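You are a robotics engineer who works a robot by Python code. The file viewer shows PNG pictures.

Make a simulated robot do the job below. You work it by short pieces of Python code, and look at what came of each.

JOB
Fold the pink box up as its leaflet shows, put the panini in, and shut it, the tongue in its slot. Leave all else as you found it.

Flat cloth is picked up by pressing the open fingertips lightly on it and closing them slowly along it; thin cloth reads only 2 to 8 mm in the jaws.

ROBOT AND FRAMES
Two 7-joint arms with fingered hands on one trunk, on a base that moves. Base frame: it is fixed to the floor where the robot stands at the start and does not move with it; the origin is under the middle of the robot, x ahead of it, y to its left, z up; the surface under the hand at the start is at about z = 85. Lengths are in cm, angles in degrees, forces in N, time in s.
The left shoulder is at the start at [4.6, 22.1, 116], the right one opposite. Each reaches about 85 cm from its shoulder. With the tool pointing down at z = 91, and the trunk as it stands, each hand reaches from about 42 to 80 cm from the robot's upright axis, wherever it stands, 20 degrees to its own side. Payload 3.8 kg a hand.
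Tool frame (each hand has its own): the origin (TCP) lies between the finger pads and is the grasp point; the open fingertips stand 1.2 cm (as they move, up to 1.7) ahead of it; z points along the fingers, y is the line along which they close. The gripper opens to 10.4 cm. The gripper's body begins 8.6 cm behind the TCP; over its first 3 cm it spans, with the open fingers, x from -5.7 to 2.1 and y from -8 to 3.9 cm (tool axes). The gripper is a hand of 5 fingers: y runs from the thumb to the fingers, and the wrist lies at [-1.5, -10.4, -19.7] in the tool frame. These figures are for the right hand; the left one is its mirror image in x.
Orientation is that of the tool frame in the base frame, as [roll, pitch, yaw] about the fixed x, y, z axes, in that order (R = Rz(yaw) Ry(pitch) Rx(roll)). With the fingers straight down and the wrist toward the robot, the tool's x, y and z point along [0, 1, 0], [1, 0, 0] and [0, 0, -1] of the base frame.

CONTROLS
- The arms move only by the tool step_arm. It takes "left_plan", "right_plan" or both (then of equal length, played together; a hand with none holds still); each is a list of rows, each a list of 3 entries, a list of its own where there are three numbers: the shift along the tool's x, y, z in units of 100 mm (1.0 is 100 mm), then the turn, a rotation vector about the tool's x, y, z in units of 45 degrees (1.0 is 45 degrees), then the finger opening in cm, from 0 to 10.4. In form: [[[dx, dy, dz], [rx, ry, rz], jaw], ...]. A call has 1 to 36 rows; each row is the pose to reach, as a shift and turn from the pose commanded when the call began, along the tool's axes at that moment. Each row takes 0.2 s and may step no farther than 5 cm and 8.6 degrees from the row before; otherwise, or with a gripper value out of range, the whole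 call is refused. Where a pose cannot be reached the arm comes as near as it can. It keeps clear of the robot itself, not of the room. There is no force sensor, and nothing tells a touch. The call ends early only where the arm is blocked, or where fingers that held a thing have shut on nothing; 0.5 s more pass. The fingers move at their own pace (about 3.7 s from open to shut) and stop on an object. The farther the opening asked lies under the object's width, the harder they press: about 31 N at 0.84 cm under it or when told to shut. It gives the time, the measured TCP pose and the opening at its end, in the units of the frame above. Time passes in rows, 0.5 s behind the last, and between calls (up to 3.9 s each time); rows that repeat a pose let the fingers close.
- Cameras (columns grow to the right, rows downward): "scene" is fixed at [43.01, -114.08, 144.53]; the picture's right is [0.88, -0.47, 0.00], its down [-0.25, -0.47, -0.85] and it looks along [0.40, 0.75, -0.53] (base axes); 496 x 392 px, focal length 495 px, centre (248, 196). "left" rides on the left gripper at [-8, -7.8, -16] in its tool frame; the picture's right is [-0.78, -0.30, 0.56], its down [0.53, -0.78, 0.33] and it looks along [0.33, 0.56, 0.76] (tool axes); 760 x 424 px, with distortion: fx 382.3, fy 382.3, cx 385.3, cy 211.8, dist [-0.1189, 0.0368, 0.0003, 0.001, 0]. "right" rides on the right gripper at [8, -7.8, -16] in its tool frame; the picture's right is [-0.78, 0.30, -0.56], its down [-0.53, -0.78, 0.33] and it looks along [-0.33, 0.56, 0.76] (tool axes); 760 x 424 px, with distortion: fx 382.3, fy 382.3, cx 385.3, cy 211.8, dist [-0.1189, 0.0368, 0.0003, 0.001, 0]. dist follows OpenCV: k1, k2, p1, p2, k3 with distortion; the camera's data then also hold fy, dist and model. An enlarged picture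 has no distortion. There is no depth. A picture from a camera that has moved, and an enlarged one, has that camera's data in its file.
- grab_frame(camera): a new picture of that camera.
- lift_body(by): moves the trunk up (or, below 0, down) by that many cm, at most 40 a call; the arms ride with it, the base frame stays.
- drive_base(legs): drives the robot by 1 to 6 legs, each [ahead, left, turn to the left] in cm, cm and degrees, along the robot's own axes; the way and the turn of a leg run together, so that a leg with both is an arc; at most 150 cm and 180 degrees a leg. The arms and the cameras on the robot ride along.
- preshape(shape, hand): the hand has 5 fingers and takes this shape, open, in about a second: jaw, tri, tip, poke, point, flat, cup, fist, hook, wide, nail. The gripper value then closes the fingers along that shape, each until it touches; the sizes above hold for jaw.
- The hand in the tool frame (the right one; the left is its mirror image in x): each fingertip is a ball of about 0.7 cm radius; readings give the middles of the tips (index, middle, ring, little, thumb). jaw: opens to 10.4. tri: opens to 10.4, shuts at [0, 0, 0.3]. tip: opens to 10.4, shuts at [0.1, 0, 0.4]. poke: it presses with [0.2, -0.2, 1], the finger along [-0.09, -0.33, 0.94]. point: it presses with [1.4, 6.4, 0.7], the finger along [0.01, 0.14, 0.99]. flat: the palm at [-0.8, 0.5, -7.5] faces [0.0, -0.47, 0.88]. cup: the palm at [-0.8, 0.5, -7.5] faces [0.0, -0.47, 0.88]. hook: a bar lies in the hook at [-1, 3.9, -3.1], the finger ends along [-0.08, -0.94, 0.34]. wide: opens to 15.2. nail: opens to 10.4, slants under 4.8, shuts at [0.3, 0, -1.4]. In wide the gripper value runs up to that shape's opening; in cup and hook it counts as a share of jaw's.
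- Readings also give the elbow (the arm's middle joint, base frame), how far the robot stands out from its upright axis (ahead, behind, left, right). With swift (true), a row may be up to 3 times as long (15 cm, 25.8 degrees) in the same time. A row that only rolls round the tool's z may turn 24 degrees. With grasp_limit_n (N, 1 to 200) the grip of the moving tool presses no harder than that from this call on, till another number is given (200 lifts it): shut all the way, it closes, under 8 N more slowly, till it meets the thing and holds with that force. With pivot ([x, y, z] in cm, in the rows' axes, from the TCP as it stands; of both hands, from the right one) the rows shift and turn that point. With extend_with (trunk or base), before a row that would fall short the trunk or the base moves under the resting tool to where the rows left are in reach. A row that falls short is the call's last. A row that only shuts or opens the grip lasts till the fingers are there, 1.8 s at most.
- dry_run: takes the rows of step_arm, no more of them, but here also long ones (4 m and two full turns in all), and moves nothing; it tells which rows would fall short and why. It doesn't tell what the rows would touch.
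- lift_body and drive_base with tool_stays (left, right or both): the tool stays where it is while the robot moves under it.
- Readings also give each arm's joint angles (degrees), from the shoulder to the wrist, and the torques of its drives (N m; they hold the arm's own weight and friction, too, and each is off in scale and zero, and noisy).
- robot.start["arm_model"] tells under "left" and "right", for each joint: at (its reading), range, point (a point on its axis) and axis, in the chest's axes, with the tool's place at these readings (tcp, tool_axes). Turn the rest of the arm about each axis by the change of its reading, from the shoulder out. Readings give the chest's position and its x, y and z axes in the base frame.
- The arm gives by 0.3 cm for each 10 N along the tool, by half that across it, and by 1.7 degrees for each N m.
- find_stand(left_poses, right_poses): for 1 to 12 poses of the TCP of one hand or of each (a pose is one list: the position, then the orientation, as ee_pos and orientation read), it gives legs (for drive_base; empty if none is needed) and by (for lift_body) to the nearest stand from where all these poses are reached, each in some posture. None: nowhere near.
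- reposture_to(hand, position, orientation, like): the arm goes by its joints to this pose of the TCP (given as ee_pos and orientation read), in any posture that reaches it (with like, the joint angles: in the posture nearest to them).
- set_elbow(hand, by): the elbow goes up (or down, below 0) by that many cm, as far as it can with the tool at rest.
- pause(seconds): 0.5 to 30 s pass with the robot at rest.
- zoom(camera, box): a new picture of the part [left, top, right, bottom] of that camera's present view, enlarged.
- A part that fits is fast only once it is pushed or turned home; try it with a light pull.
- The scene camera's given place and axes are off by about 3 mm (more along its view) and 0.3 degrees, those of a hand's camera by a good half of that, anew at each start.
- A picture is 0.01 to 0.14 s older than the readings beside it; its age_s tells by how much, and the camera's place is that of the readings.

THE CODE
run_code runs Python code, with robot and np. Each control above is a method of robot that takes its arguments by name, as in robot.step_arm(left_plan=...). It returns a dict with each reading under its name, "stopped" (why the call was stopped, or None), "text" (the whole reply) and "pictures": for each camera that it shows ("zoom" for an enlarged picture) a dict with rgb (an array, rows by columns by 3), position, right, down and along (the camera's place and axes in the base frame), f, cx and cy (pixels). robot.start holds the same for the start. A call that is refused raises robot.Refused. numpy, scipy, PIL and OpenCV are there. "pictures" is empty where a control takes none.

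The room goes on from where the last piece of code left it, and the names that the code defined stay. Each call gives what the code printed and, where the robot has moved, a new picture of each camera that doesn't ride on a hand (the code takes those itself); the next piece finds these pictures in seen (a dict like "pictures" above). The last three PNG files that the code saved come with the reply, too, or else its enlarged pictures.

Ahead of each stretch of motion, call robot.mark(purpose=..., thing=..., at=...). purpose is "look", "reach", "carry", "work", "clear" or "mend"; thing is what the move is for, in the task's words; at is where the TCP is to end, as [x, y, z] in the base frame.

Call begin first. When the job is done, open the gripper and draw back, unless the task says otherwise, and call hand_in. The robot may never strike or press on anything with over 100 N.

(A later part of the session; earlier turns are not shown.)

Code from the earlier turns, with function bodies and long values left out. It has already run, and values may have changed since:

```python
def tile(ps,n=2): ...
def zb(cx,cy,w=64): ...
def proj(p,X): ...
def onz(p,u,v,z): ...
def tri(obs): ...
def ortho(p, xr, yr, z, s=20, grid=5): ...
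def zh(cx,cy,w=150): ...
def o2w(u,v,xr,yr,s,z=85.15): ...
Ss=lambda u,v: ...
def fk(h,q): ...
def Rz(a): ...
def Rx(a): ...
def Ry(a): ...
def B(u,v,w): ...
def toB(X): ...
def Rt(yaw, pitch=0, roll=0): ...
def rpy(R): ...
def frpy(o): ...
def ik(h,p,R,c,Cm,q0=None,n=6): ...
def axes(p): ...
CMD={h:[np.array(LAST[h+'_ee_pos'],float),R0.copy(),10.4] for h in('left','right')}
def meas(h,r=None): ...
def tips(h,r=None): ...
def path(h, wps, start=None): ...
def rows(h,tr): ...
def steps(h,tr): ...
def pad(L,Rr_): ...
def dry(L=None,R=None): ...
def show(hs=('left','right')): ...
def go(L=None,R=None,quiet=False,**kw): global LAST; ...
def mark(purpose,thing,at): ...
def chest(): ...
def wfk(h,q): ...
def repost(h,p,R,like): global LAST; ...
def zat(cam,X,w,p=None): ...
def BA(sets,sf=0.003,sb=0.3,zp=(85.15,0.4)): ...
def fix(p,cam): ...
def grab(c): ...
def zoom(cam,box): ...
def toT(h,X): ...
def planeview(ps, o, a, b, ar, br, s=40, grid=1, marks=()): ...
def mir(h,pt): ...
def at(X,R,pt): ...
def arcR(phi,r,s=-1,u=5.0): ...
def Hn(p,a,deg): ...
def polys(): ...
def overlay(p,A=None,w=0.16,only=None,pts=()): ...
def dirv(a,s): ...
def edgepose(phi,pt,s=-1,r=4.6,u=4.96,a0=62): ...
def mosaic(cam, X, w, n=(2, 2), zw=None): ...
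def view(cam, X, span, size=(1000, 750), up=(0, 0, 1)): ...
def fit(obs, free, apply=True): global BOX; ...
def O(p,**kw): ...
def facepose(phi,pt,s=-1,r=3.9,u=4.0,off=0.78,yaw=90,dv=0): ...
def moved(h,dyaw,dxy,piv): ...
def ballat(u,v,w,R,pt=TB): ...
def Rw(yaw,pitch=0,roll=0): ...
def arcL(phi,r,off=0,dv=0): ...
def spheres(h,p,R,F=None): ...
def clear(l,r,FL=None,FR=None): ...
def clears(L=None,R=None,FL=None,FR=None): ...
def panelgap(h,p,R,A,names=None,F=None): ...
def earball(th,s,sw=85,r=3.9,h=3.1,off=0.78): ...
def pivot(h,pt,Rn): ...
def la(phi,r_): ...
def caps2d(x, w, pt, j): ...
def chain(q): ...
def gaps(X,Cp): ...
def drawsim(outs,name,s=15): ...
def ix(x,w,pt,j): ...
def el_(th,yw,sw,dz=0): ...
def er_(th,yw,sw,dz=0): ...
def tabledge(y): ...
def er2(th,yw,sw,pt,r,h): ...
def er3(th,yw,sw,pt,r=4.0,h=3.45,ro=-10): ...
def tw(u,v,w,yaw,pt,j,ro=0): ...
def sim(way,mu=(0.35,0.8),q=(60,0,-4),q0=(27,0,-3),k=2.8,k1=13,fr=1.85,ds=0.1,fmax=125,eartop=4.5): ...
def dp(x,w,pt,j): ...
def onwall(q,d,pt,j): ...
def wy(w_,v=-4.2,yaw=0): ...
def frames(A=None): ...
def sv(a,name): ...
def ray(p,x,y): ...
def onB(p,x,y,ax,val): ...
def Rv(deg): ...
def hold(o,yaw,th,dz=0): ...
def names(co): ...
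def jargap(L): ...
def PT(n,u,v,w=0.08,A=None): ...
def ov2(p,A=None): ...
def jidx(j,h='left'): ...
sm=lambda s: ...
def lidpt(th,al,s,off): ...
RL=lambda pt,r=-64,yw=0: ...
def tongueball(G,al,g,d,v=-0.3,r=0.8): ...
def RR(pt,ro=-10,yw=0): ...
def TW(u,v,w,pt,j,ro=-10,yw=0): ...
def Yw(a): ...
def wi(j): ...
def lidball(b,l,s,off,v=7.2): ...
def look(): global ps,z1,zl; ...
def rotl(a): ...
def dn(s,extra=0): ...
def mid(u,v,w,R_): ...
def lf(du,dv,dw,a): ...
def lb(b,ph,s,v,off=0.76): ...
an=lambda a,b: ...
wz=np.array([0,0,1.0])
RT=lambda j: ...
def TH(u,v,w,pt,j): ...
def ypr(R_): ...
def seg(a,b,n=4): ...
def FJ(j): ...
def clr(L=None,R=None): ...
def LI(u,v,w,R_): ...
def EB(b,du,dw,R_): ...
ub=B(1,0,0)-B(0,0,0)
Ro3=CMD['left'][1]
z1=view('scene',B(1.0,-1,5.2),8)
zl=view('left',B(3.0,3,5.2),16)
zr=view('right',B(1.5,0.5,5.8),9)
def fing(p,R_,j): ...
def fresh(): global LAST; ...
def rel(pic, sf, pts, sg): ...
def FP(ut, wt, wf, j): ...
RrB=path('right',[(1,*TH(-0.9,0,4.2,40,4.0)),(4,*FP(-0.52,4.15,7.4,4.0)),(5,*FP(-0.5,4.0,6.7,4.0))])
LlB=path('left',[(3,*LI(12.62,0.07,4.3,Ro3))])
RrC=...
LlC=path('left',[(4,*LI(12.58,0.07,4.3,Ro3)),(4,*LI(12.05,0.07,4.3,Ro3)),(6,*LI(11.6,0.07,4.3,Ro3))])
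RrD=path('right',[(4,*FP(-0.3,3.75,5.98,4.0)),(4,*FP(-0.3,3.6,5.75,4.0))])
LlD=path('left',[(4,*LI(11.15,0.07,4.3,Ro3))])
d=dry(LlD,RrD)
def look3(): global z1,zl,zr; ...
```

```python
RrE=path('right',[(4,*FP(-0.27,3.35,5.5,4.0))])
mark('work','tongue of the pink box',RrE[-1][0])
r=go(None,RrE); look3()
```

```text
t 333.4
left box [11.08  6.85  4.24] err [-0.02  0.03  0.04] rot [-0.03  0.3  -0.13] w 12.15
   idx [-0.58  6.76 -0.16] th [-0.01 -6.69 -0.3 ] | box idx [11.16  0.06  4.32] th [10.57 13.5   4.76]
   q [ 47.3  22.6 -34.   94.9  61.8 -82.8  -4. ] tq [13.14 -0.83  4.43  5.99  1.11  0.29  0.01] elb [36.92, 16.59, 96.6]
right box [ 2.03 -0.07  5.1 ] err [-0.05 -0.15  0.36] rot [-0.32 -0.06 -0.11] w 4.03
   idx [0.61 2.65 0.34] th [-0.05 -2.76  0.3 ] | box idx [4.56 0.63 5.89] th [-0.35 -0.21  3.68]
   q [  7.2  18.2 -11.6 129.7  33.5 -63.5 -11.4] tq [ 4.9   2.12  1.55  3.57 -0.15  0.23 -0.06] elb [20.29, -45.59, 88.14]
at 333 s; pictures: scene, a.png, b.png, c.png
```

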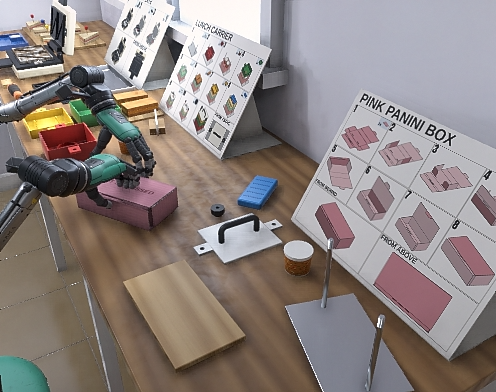

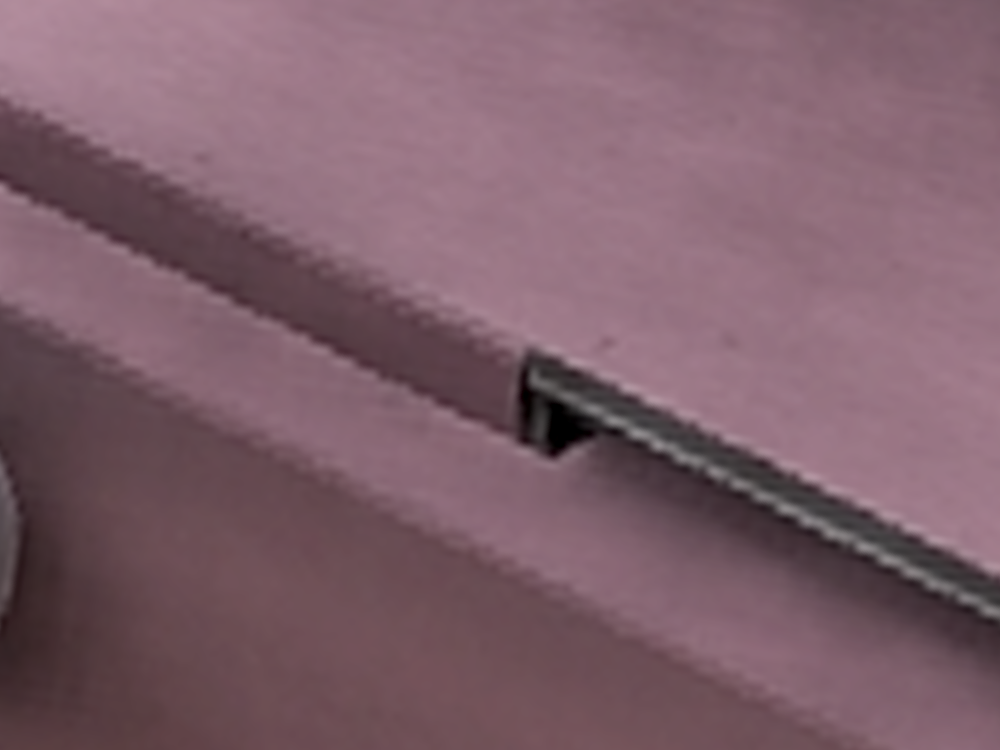

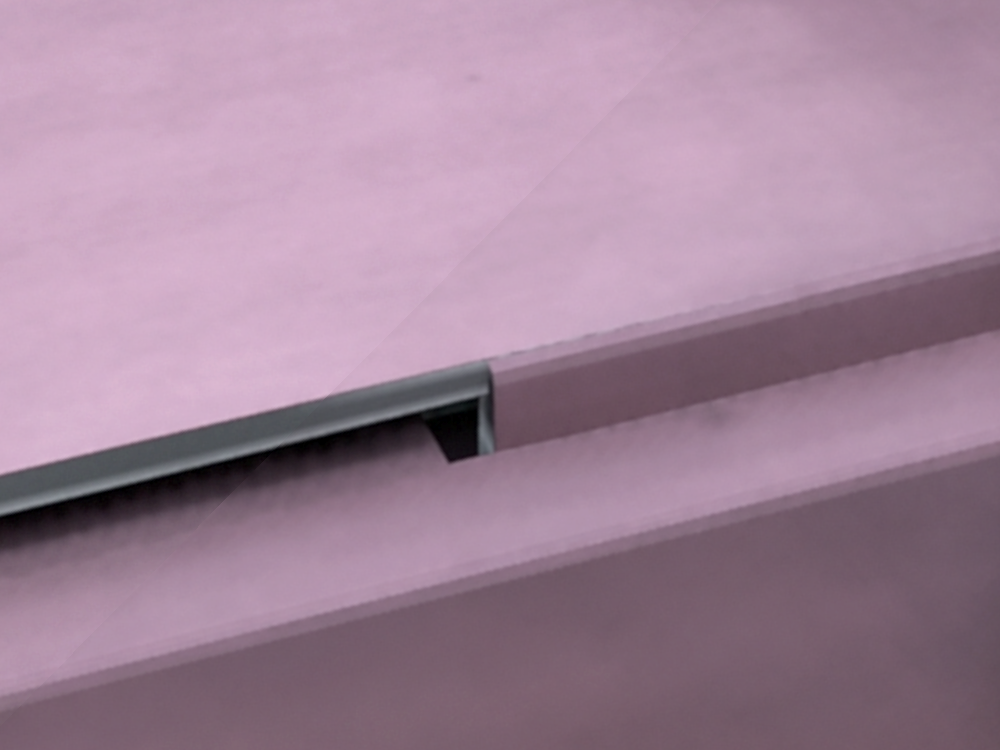

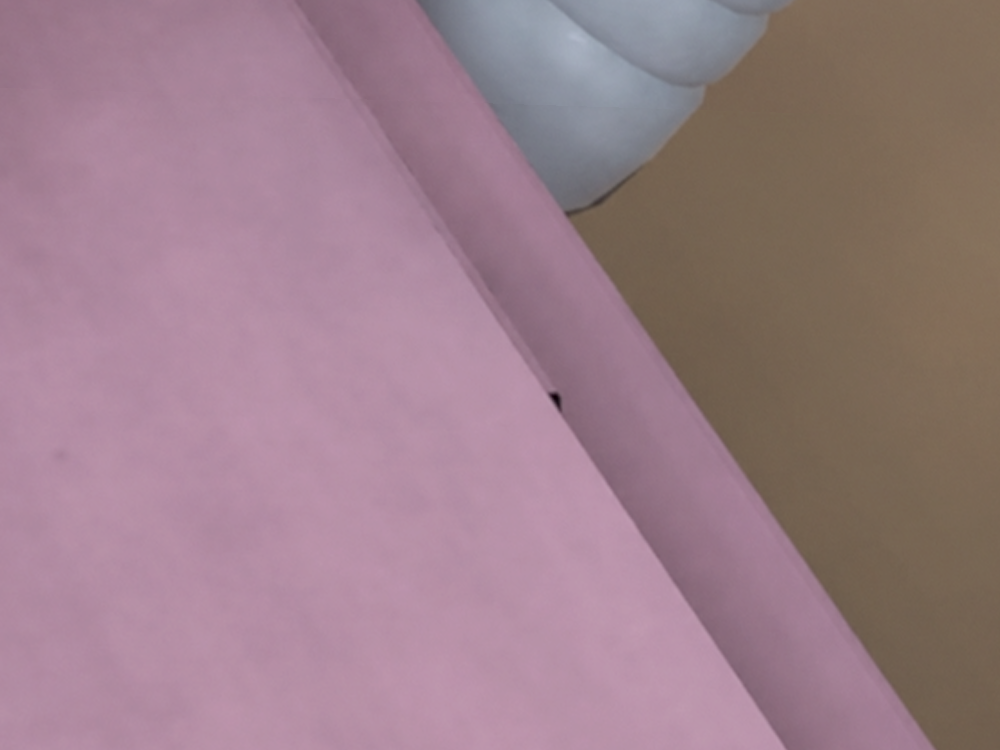

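```python
RrF=path('right',[(3,*FP(-0.4,3.75,5.92,4.0)),(4,*FP(-0.7,4.1,6.28,4.0))])
LlF=path('left',[(3,*LI(11.4,0.07,4.3,Ro3)),(4,*LI(11.9,0.07,4.3,Ro3))])
mark('clear','lid of the pink box',RrF[-1][0])
r=go(LlF,RrF)
z1=view('scene',B(1.0,-2.5,5.0),4); zr=view('right',B(2.5,1.0,5.3),7); zl=view('left',B(6,3,5.1),18)
sv(z1,'a.png'); sv(zr,'b.png'); sv(zl,'c.png')
```

```text
t 335.3
left box [11.79  6.81  4.06] err [-0.07 -0.01 -0.14] rot [ 0.06  0.1  -0.13] w 12.34
   idx [-0.65  6.68 -0.19] th [-0.01 -6.69 -0.3 ] | box idx [11.8   0.1   4.19] th [11.28 13.46  4.59]
   q [ 47.9  22.5 -33.8  93.4  62.5 -82.8  -5.3] tq [13.53  0.68  5.7   4.85  0.49  0.63  0.02] elb [37.37, 16.73, 96.69]
right box [1.62 0.01 5.55] err [-0.03 -0.07  0.05] rot [ 0.23  0.11 -0.25] w 3.93
   idx [0.61 2.65 0.34] th [-0.01 -2.67  0.27] | box idx [4.14 0.72 6.33] th [-0.7  -0.09  4.21]
   q [  7.2  18.4 -11.3 130.7  33.6 -64.4 -10.8] tq [7.4  1.2  2.04 6.11 0.22 0.93 0.01] elb [20.16, -45.93, 88.06]
at 336 s; pictures: scene, a.png, b.png, c.png
```

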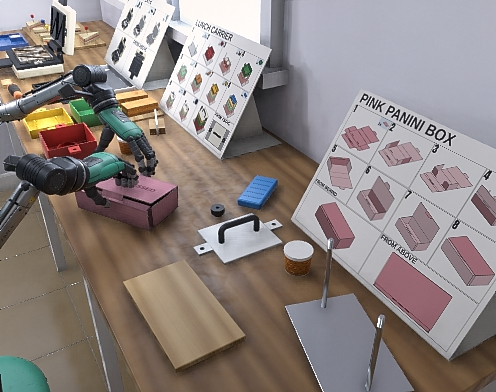

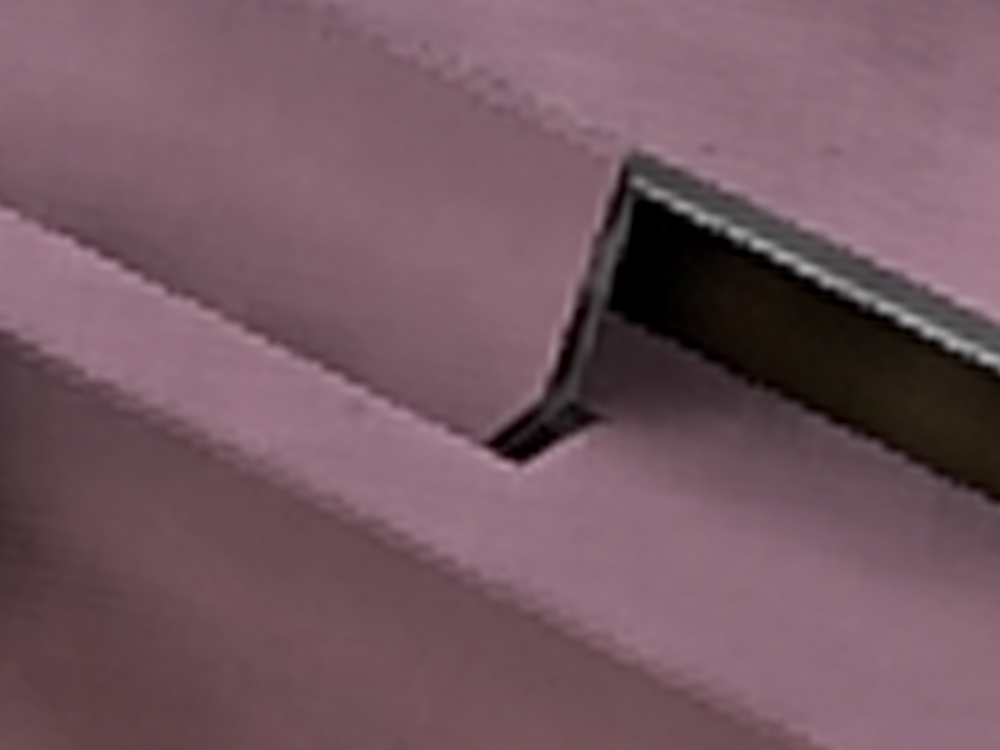

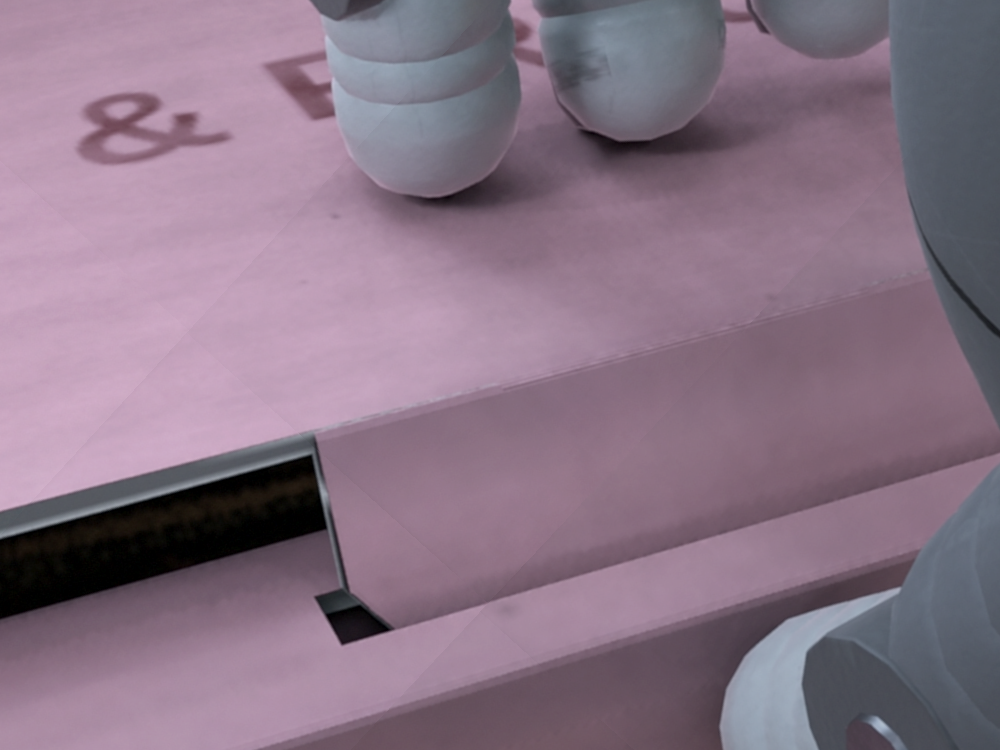

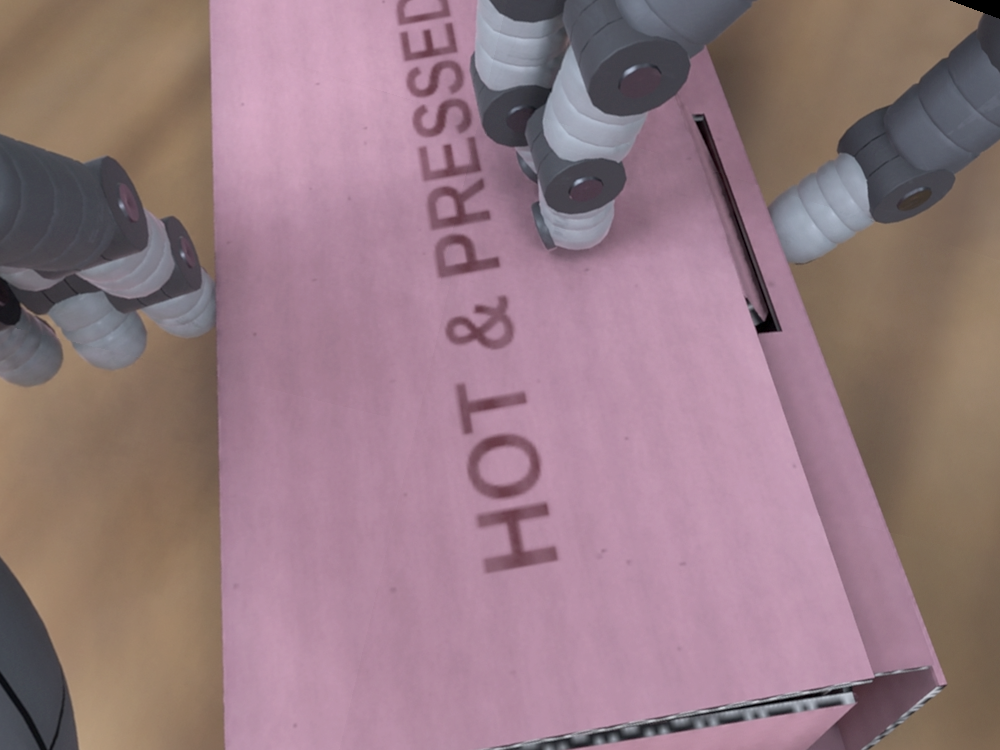

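```python
RrG=path('right',[(3,*FP(-0.5,3.75,5.9,4.0)),(3,*FP(-0.3,3.7,5.72,4.0)),(4,*FP(-0.3,3.4,5.15,4.0))])
LlG=path('left',[(3,*LI(11.45,0.07,4.3,Ro3)),(3,*LI(11.1,0.07,4.3,Ro3))])
d=dry(LlG,RrG); clr(LlG,RrG)
if 'short' not in d['text']:
    mark('work','tongue of the pink box',RrG[-1][0])
    r=go(LlG,RrG); look3(); ps=view('scene',B(5.5,-9.6,4.5),10); sv(ps,'c.png')
```

```text
left 10 rows, max step [0.2 0. ]
right 10 rows, max step [0.2 0.8]
every row is in reach
left fingertips at the last pose, as now bent (base frame): [[67.3, -17.6, 89.6], [68.5, -16.6, 89.1], [69.8, -15.6, 88.9], [71.4, -14.0, 90.5], [59.2, -6.9, 90.0]]
right fingertips at the last pose, as now bent (base frame): [[61.9, -20.7, 90.4], [62.9, -22.0, 90.4], [63.9, -23.3, 90.7], [64.5, -24.7, 92.0], [58.1, -24.3, 88.7]]
hand-hand (4.8, 'i', 'm', 7) [6.1, 5.8, 5.6, 5.3, 5.1, 4.9, 4.9, 4.8, 4.8, 4.8]
t 338.2
left box [10.99  6.81  4.18] err [-0.06 -0.   -0.02] rot [-0.14  0.18 -0.51] w 12.22
   idx [-0.61  6.71 -0.2 ] th [-0.01 -6.69 -0.3 ] | box idx [11.1   0.08  4.31] th [10.43 13.47  4.7 ]
   q [ 47.2  22.6 -34.   95.1  61.7 -82.7  -3.7] tq [12.77 -1.1   4.41  5.94  1.33  0.26 -0.04] elb [37.06, 16.84, 96.35]
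right box [1.98 0.11 5.15] err [-0.18  0.03  0.55] rot [-0.78 -0.29 -0.08] w 4.01
   idx [0.61 2.65 0.34] th [ 0.09 -2.88  0.27] | box idx [4.56 0.82 5.75] th [-0.63  0.11  3.89]
   q [ 10.7  18.1 -13.3 128.9  31.7 -69.1  -8.7] tq [ 4.59  1.99  1.33  2.23 -0.43  0.01 -0.12] elb [21.7, -45.78, 88.13]
at 338 s; pictures: scene, a.png, b.png, c.png
```

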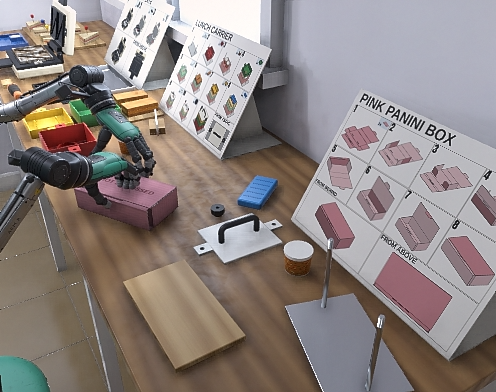

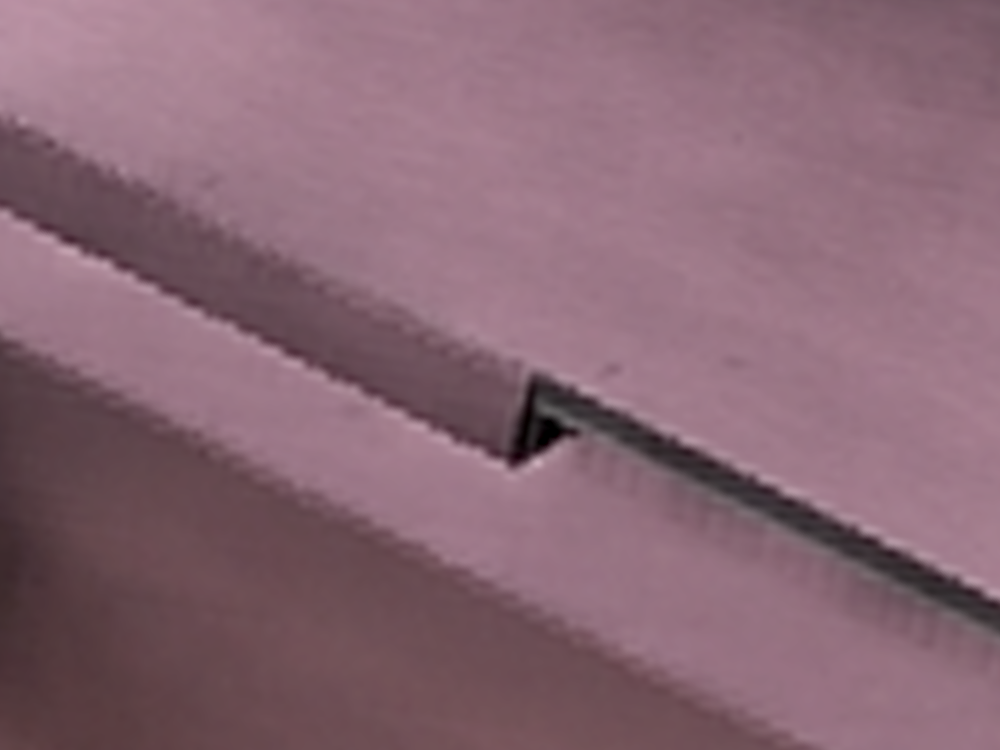

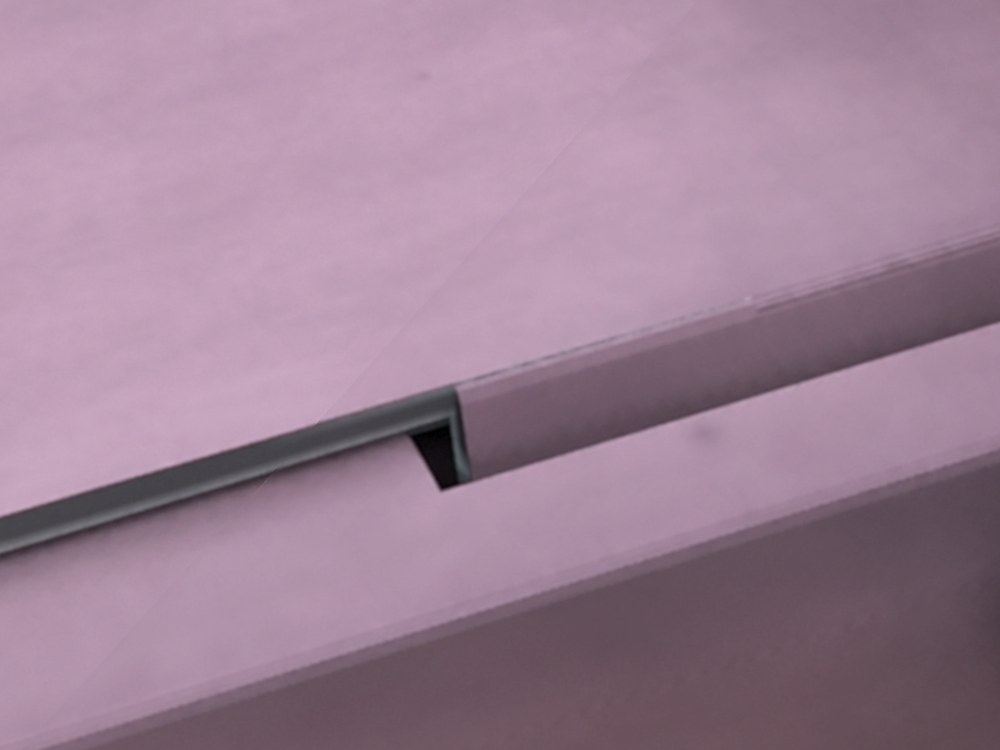

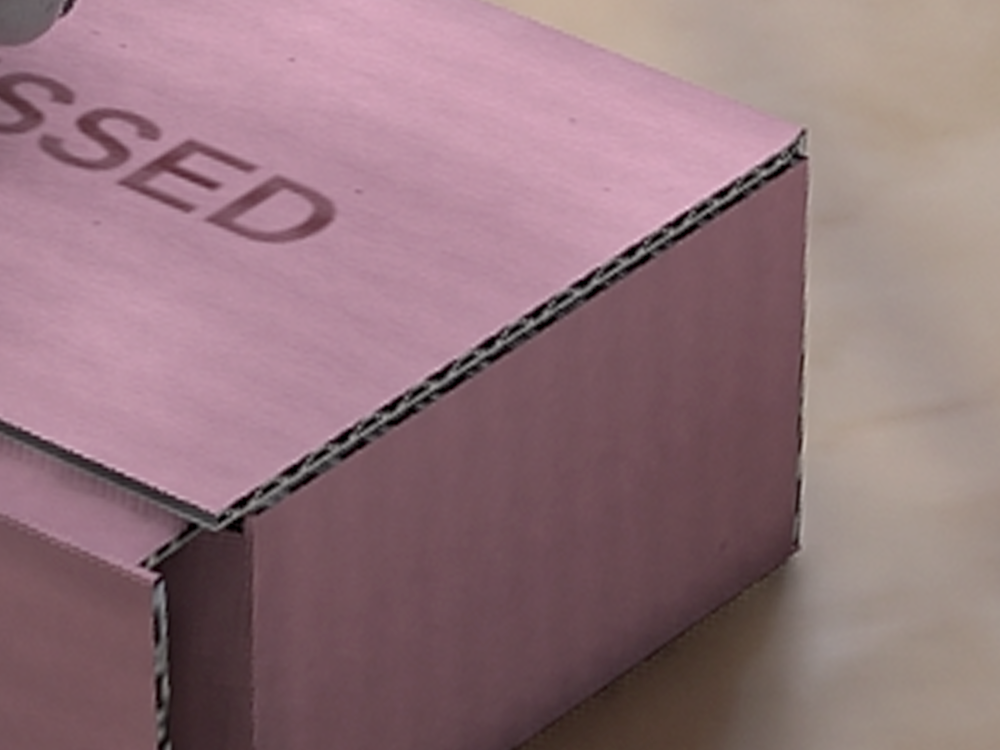

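```python
p_,R__,j_=CMD['right']
RrH=path('right',[(3,p_+0.08*ub,R__,3.4),(2,None,None,None)])
mark('work','tongue of the pink box',RrH[-1][0])
r=go(None,RrH,grasp_limit_n=8); look3(); ps=view('scene',B(5.5,-9.6,4.5),10); sv(ps,'c.png')
```

```text
t 340.0
left box [11.03  6.8   4.22] err [-0.03 -0.02  0.02] rot [-0.2   0.28 -0.71] w 12.0
   idx [-0.67  6.71 -0.13] th [-0.01 -6.69 -0.3 ] | box idx [11.08  0.06  4.3 ] th [10.44 13.45  4.74]
   q [ 47.2  22.6 -34.   95.1  61.6 -82.7  -3.6] tq [12.09 -0.87  4.31  6.46  1.5   0.27 -0.11] elb [37.06, 16.84, 96.35]
right box [1.99 0.11 5.15] err [-0.25  0.02  0.55] rot [-0.78 -0.2  -0.04] w 3.93
   idx [0.64 2.46 0.42] th [-0.01 -2.77  0.33] | box idx [4.41 0.83 5.61] th [-0.49  0.01  3.88]
   q [ 10.8  18.1 -13.3 128.9  31.8 -69.1  -8.8] tq [ 5.41  1.34  0.96  2.26 -0.22  0.11 -0.08] elb [21.7, -45.78, 88.13]
at 340 s; pictures: scene, a.png, b.png, c.png
```

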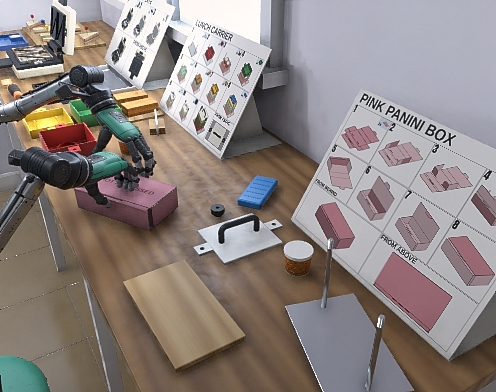

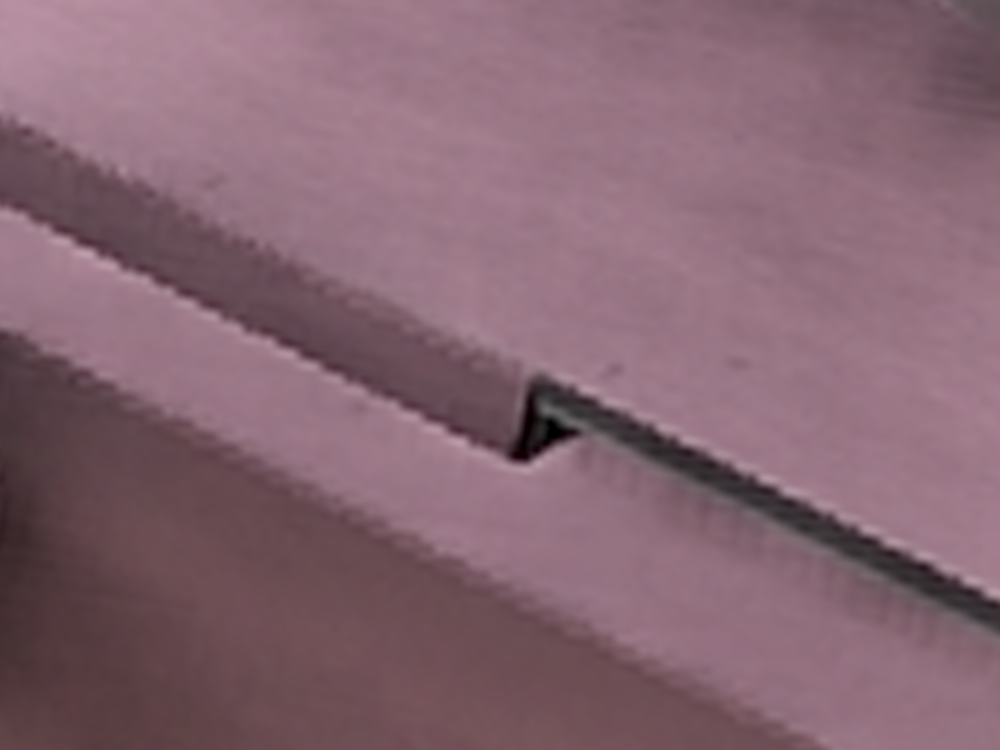

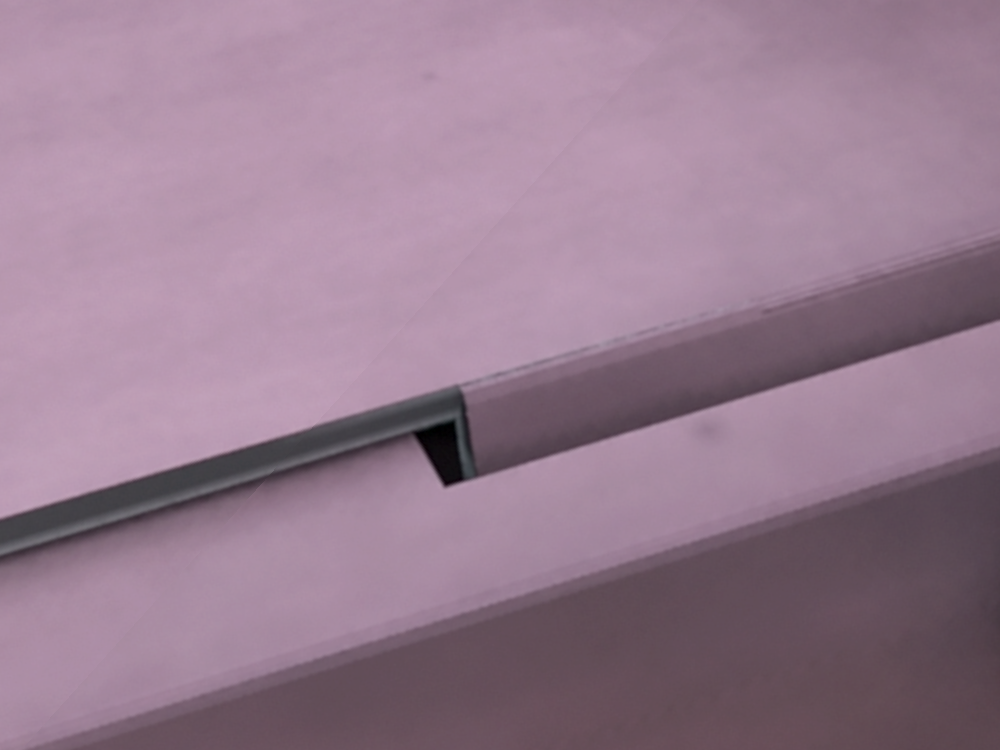

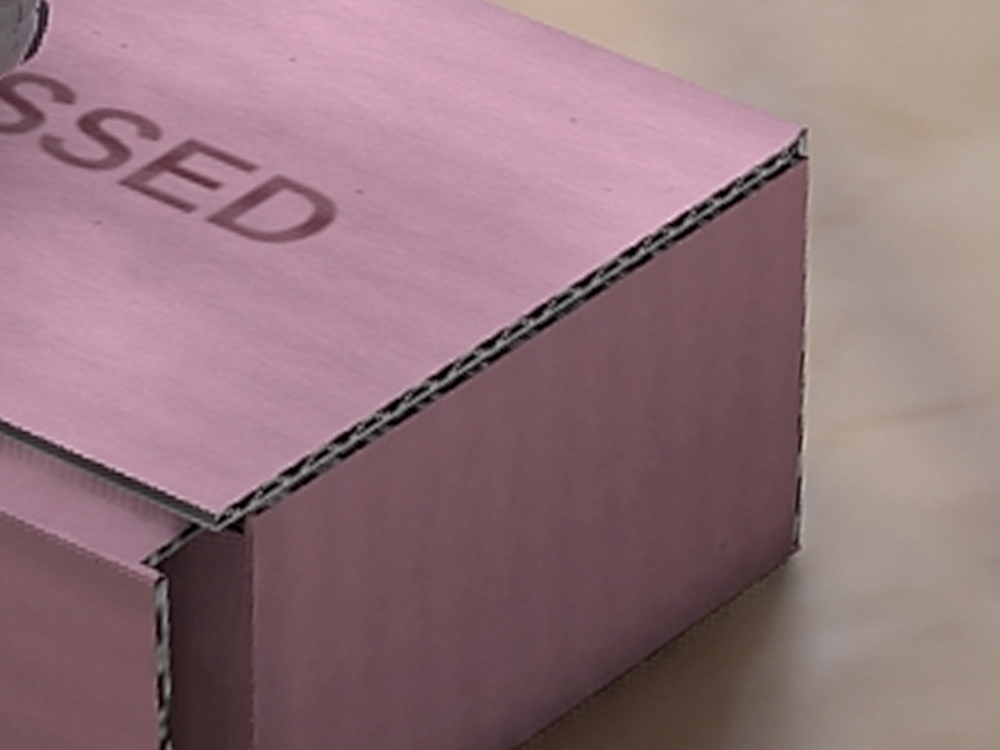

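```python
p_,R__,j_=CMD['right']
RrH=path('right',[(3,p_+0.08*ub+0.12*wz,R__,2.8),(3,None,None,None)])
mark('work','tongue of the pink box',RrH[-1][0])
r=go(None,RrH,grasp_limit_n=15); look3(); ps=view('scene',B(5.5,-9.6,4.5),10); sv(ps,'c.png')
```

```text
t 341.4
left box [11.06  6.85  4.13] err [ 0.01  0.03 -0.07] rot [-0.23  0.27 -0.81] w 12.3
   idx [-0.61  6.5  -0.24] th [-0.01 -6.69 -0.3 ] | box idx [11.19  0.32  4.31] th [10.47 13.5   4.65]
   q [ 47.2  22.6 -34.   95.1  61.5 -82.7  -3.5] tq [12.94 -2.28  4.06  6.23  1.7   0.15 -0.04] elb [37.06, 16.84, 96.35]
right box [2.19 0.14 5.17] err [-0.13  0.05  0.45] rot [-0.58 -0.1  -0.01] w 3.65
   idx [0.67 2.28 0.28] th [-0.01 -2.77  0.33] | box idx [4.4  0.89 5.69] th [-0.29  0.04  3.9 ]
   q [ 11.3  17.9 -13.5 128.6  31.6 -69.6  -8.5] tq [ 6.4   0.3   0.91  3.54 -0.13  0.58 -0.05] elb [22.17, -45.32, 88.22]
at 341 s; pictures: scene, a.png, b.png, c.png
```

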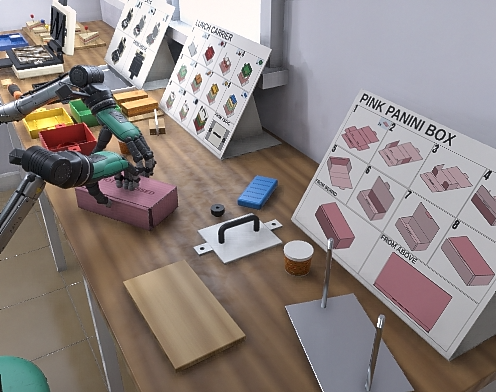

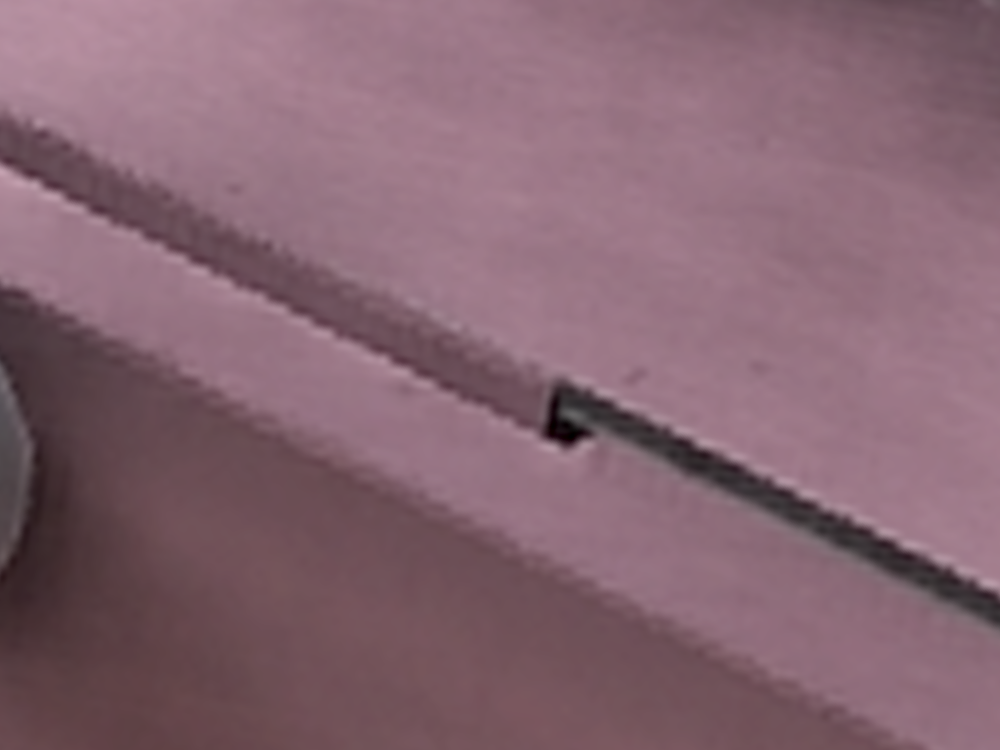

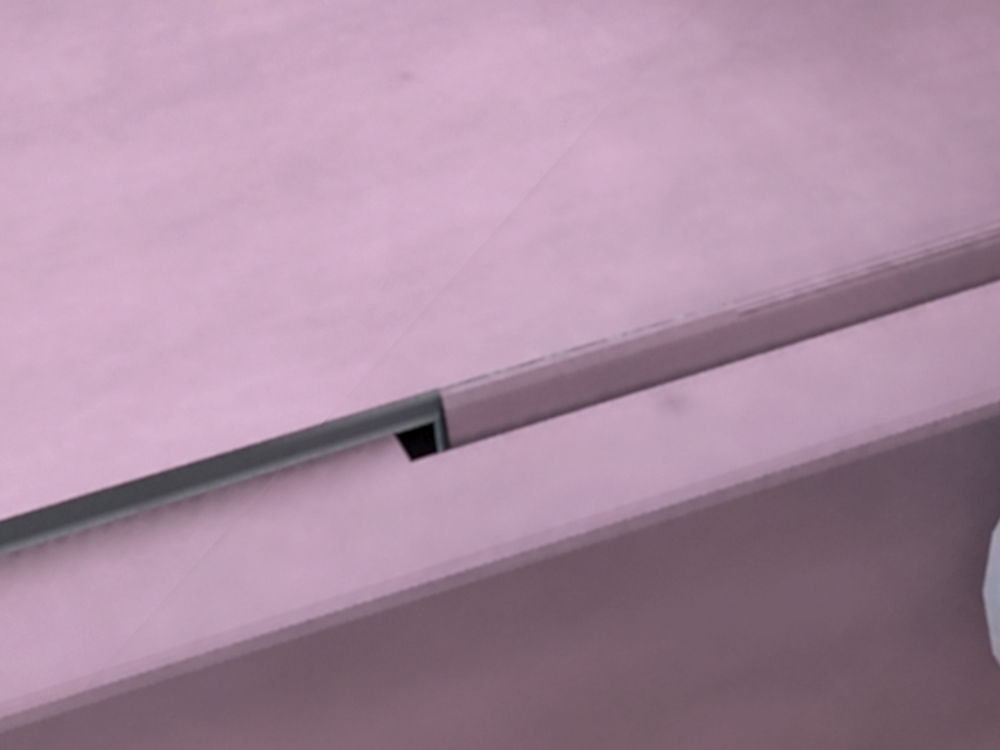

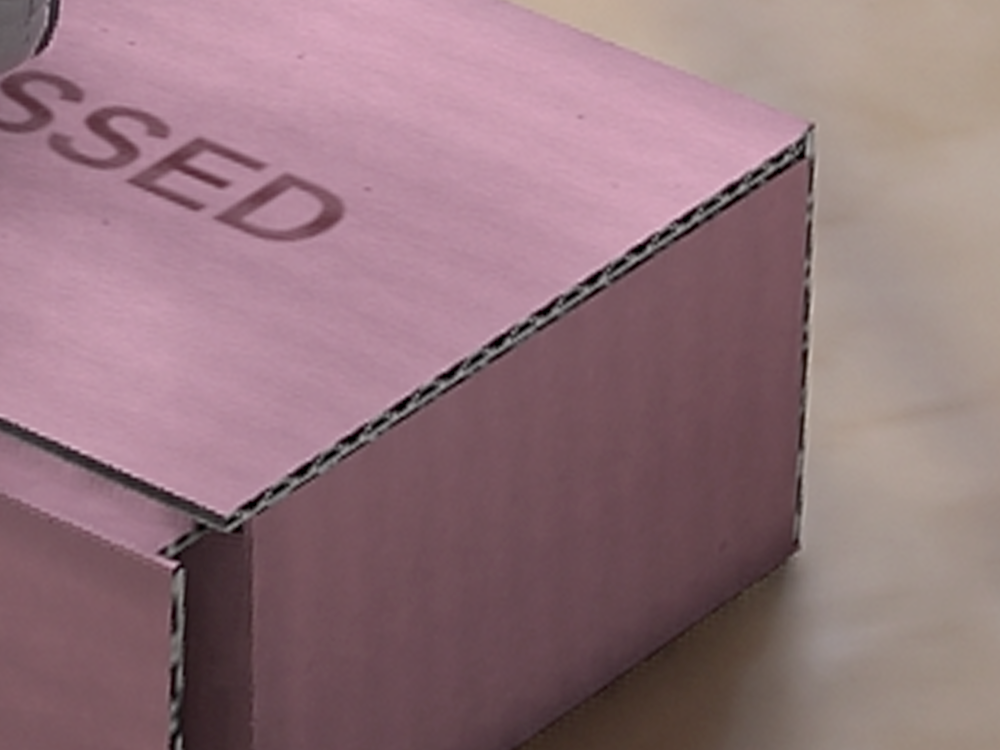

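```python
LAST=robot.pause(seconds=20.0); show()
za=view('scene',B(1.0,-2.5,5.0),4)
RrF=path('right',[(4,*FP(-0.55,3.75,5.65,4.0)),(4,*FP(-0.85,4.1,6.1,4.0))])
LlF=path('left',[(4,*LI(11.35,0.07,4.3,Ro3)),(4,*LI(11.8,0.07,4.3,Ro3))])
mark('clear','lid of the pink box',RrF[-1][0])
r=go(LlF,RrF)
z1=view('scene',B(1.0,-2.5,5.0),4); zr=view('right',B(2.5,1.0,5.3),7); zl=view('left',B(6,3,5.1),18)
sv(np.hstack([za['rgb'][:,250:750],z1['rgb'][:,250:750]]),'a.png'); sv(zr,'b.png'); sv(zl,'c.png')
```

```text
left box [11.1   6.86  4.17] err [ 0.04  0.04 -0.03] rot [-0.05  0.37 -0.91] w 12.11
   idx [-0.67  6.69 -0.24] th [-0.01 -6.69 -0.3 ] | box idx [11.19  0.14  4.33] th [10.49 13.51  4.71]
   q [ 47.2  22.6 -33.9  95.1  61.5 -82.7  -3.4] tq [12.35 -1.64  3.8   7.    1.86  0.29 -0.09] elb [37.06, 16.84, 96.35]
right box [2.2  0.14 5.17] err [-0.12  0.06  0.45] rot [-0.58 -0.23  0.05] w 3.65
   idx [0.67 2.28 0.28] th [-0.01 -2.77  0.33] | box idx [4.42 0.89 5.69] th [-0.28  0.05  3.9 ]
   q [ 11.3  17.9 -13.5 128.6  31.6 -69.6  -8.5] tq [ 6.2   0.77  0.93  3.38  0.03  0.61 -0.06] elb [22.38, -45.48, 88.11]
t 363.3
left box [11.67  6.92  4.21] err [-0.09  0.1   0.01] rot [0.22 0.2  0.06] w 12.23
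   idx [-0.61  6.56 -0.11] th [-0.01 -6.69 -0.3 ] | box idx [11.66  0.33  4.24] th [11.18 13.57  4.75]
   q [ 47.7  22.6 -33.7  93.8  62.5 -82.9  -5.1] tq [13.58  0.76  5.85  4.64  0.54  0.66 -0.01] elb [36.9, 16.89, 96.6]
right box [1.69 0.02 5.27] err [ 0.15 -0.06 -0.15] rot [ 0.15 -0.18  0.17] w 4.04
   idx [0.6  2.77 0.36] th [-0.01 -2.77  0.33] | box idx [4.37 0.7  5.99] th [-0.74 -0.07  3.91]
   q [  8.5  18.5 -12.1 130.6  32.4 -66.9  -9.3] tq [7.76 1.06 2.24 6.01 0.23 1.03 0.02] elb [20.78, -45.92, 87.97]
at 363 s; pictures: scene, a.png, b.png, c.png
```

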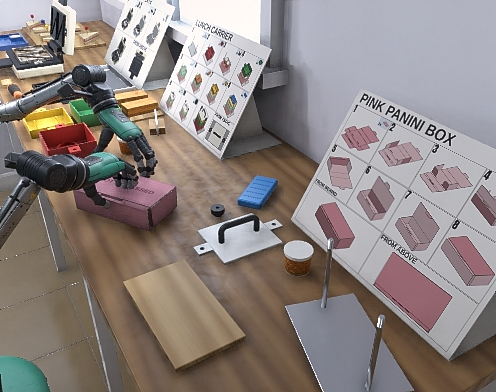

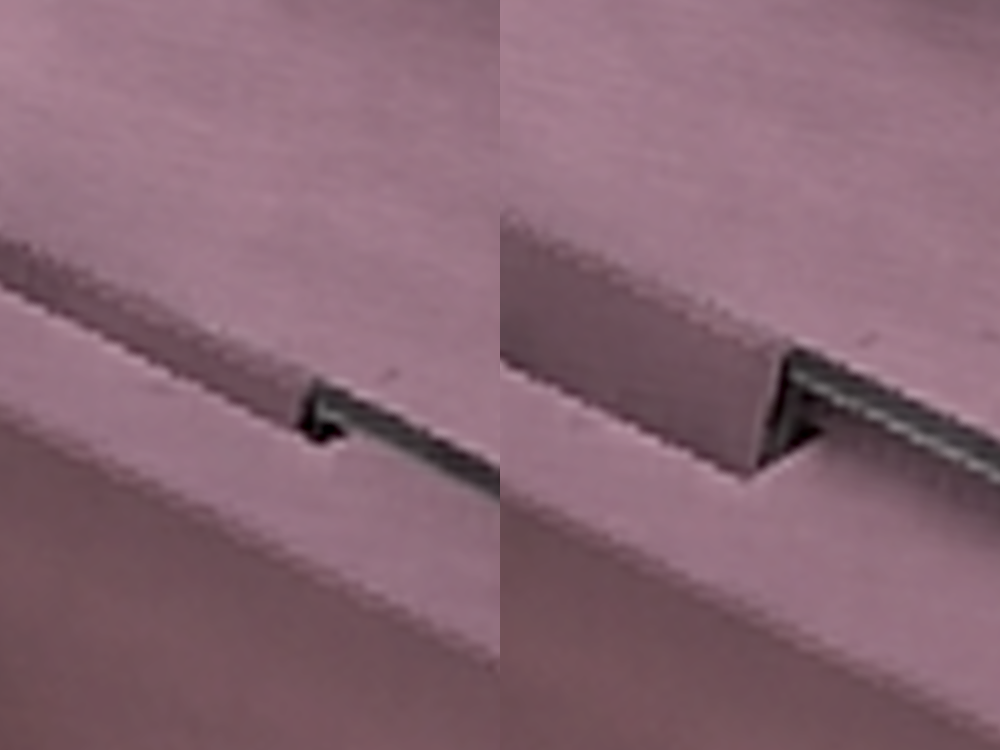

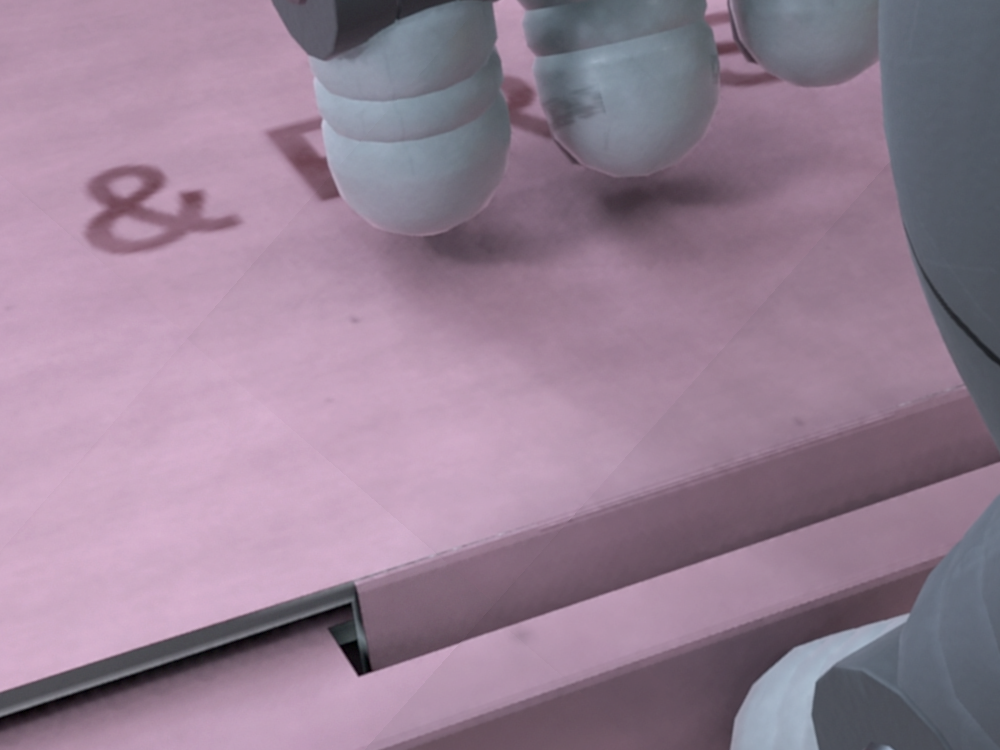

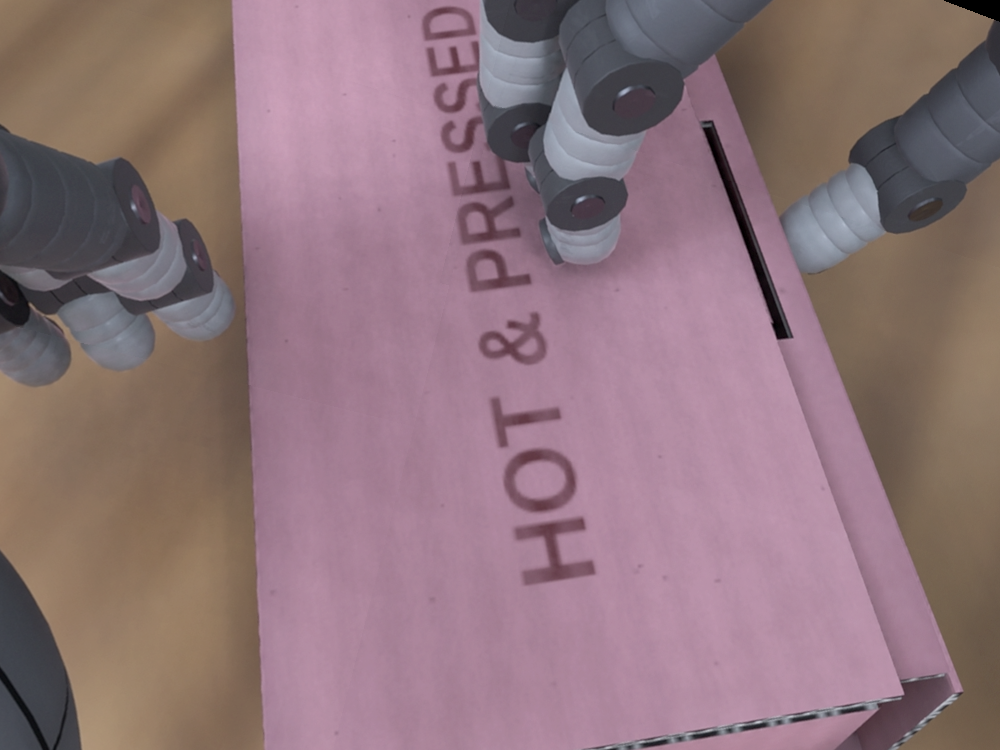

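```python
za=z1
LAST=robot.pause(seconds=8.0)
z1=view('scene',B(1.0,-2.5,5.0),4); zr=view('right',B(2.5,1.0,5.3),7); zl=view('left',B(6,3,5.1),18); ps=view('scene',B(4,-3,5),12)
sv(np.hstack([za['rgb'][:,250:750],z1['rgb'][:,250:750]]),'a.png'); sv(ps,'b.png'); sv(zl,'c.png')
```

```text
at 371 s; pictures: scene, a.png, b.png, c.png
```

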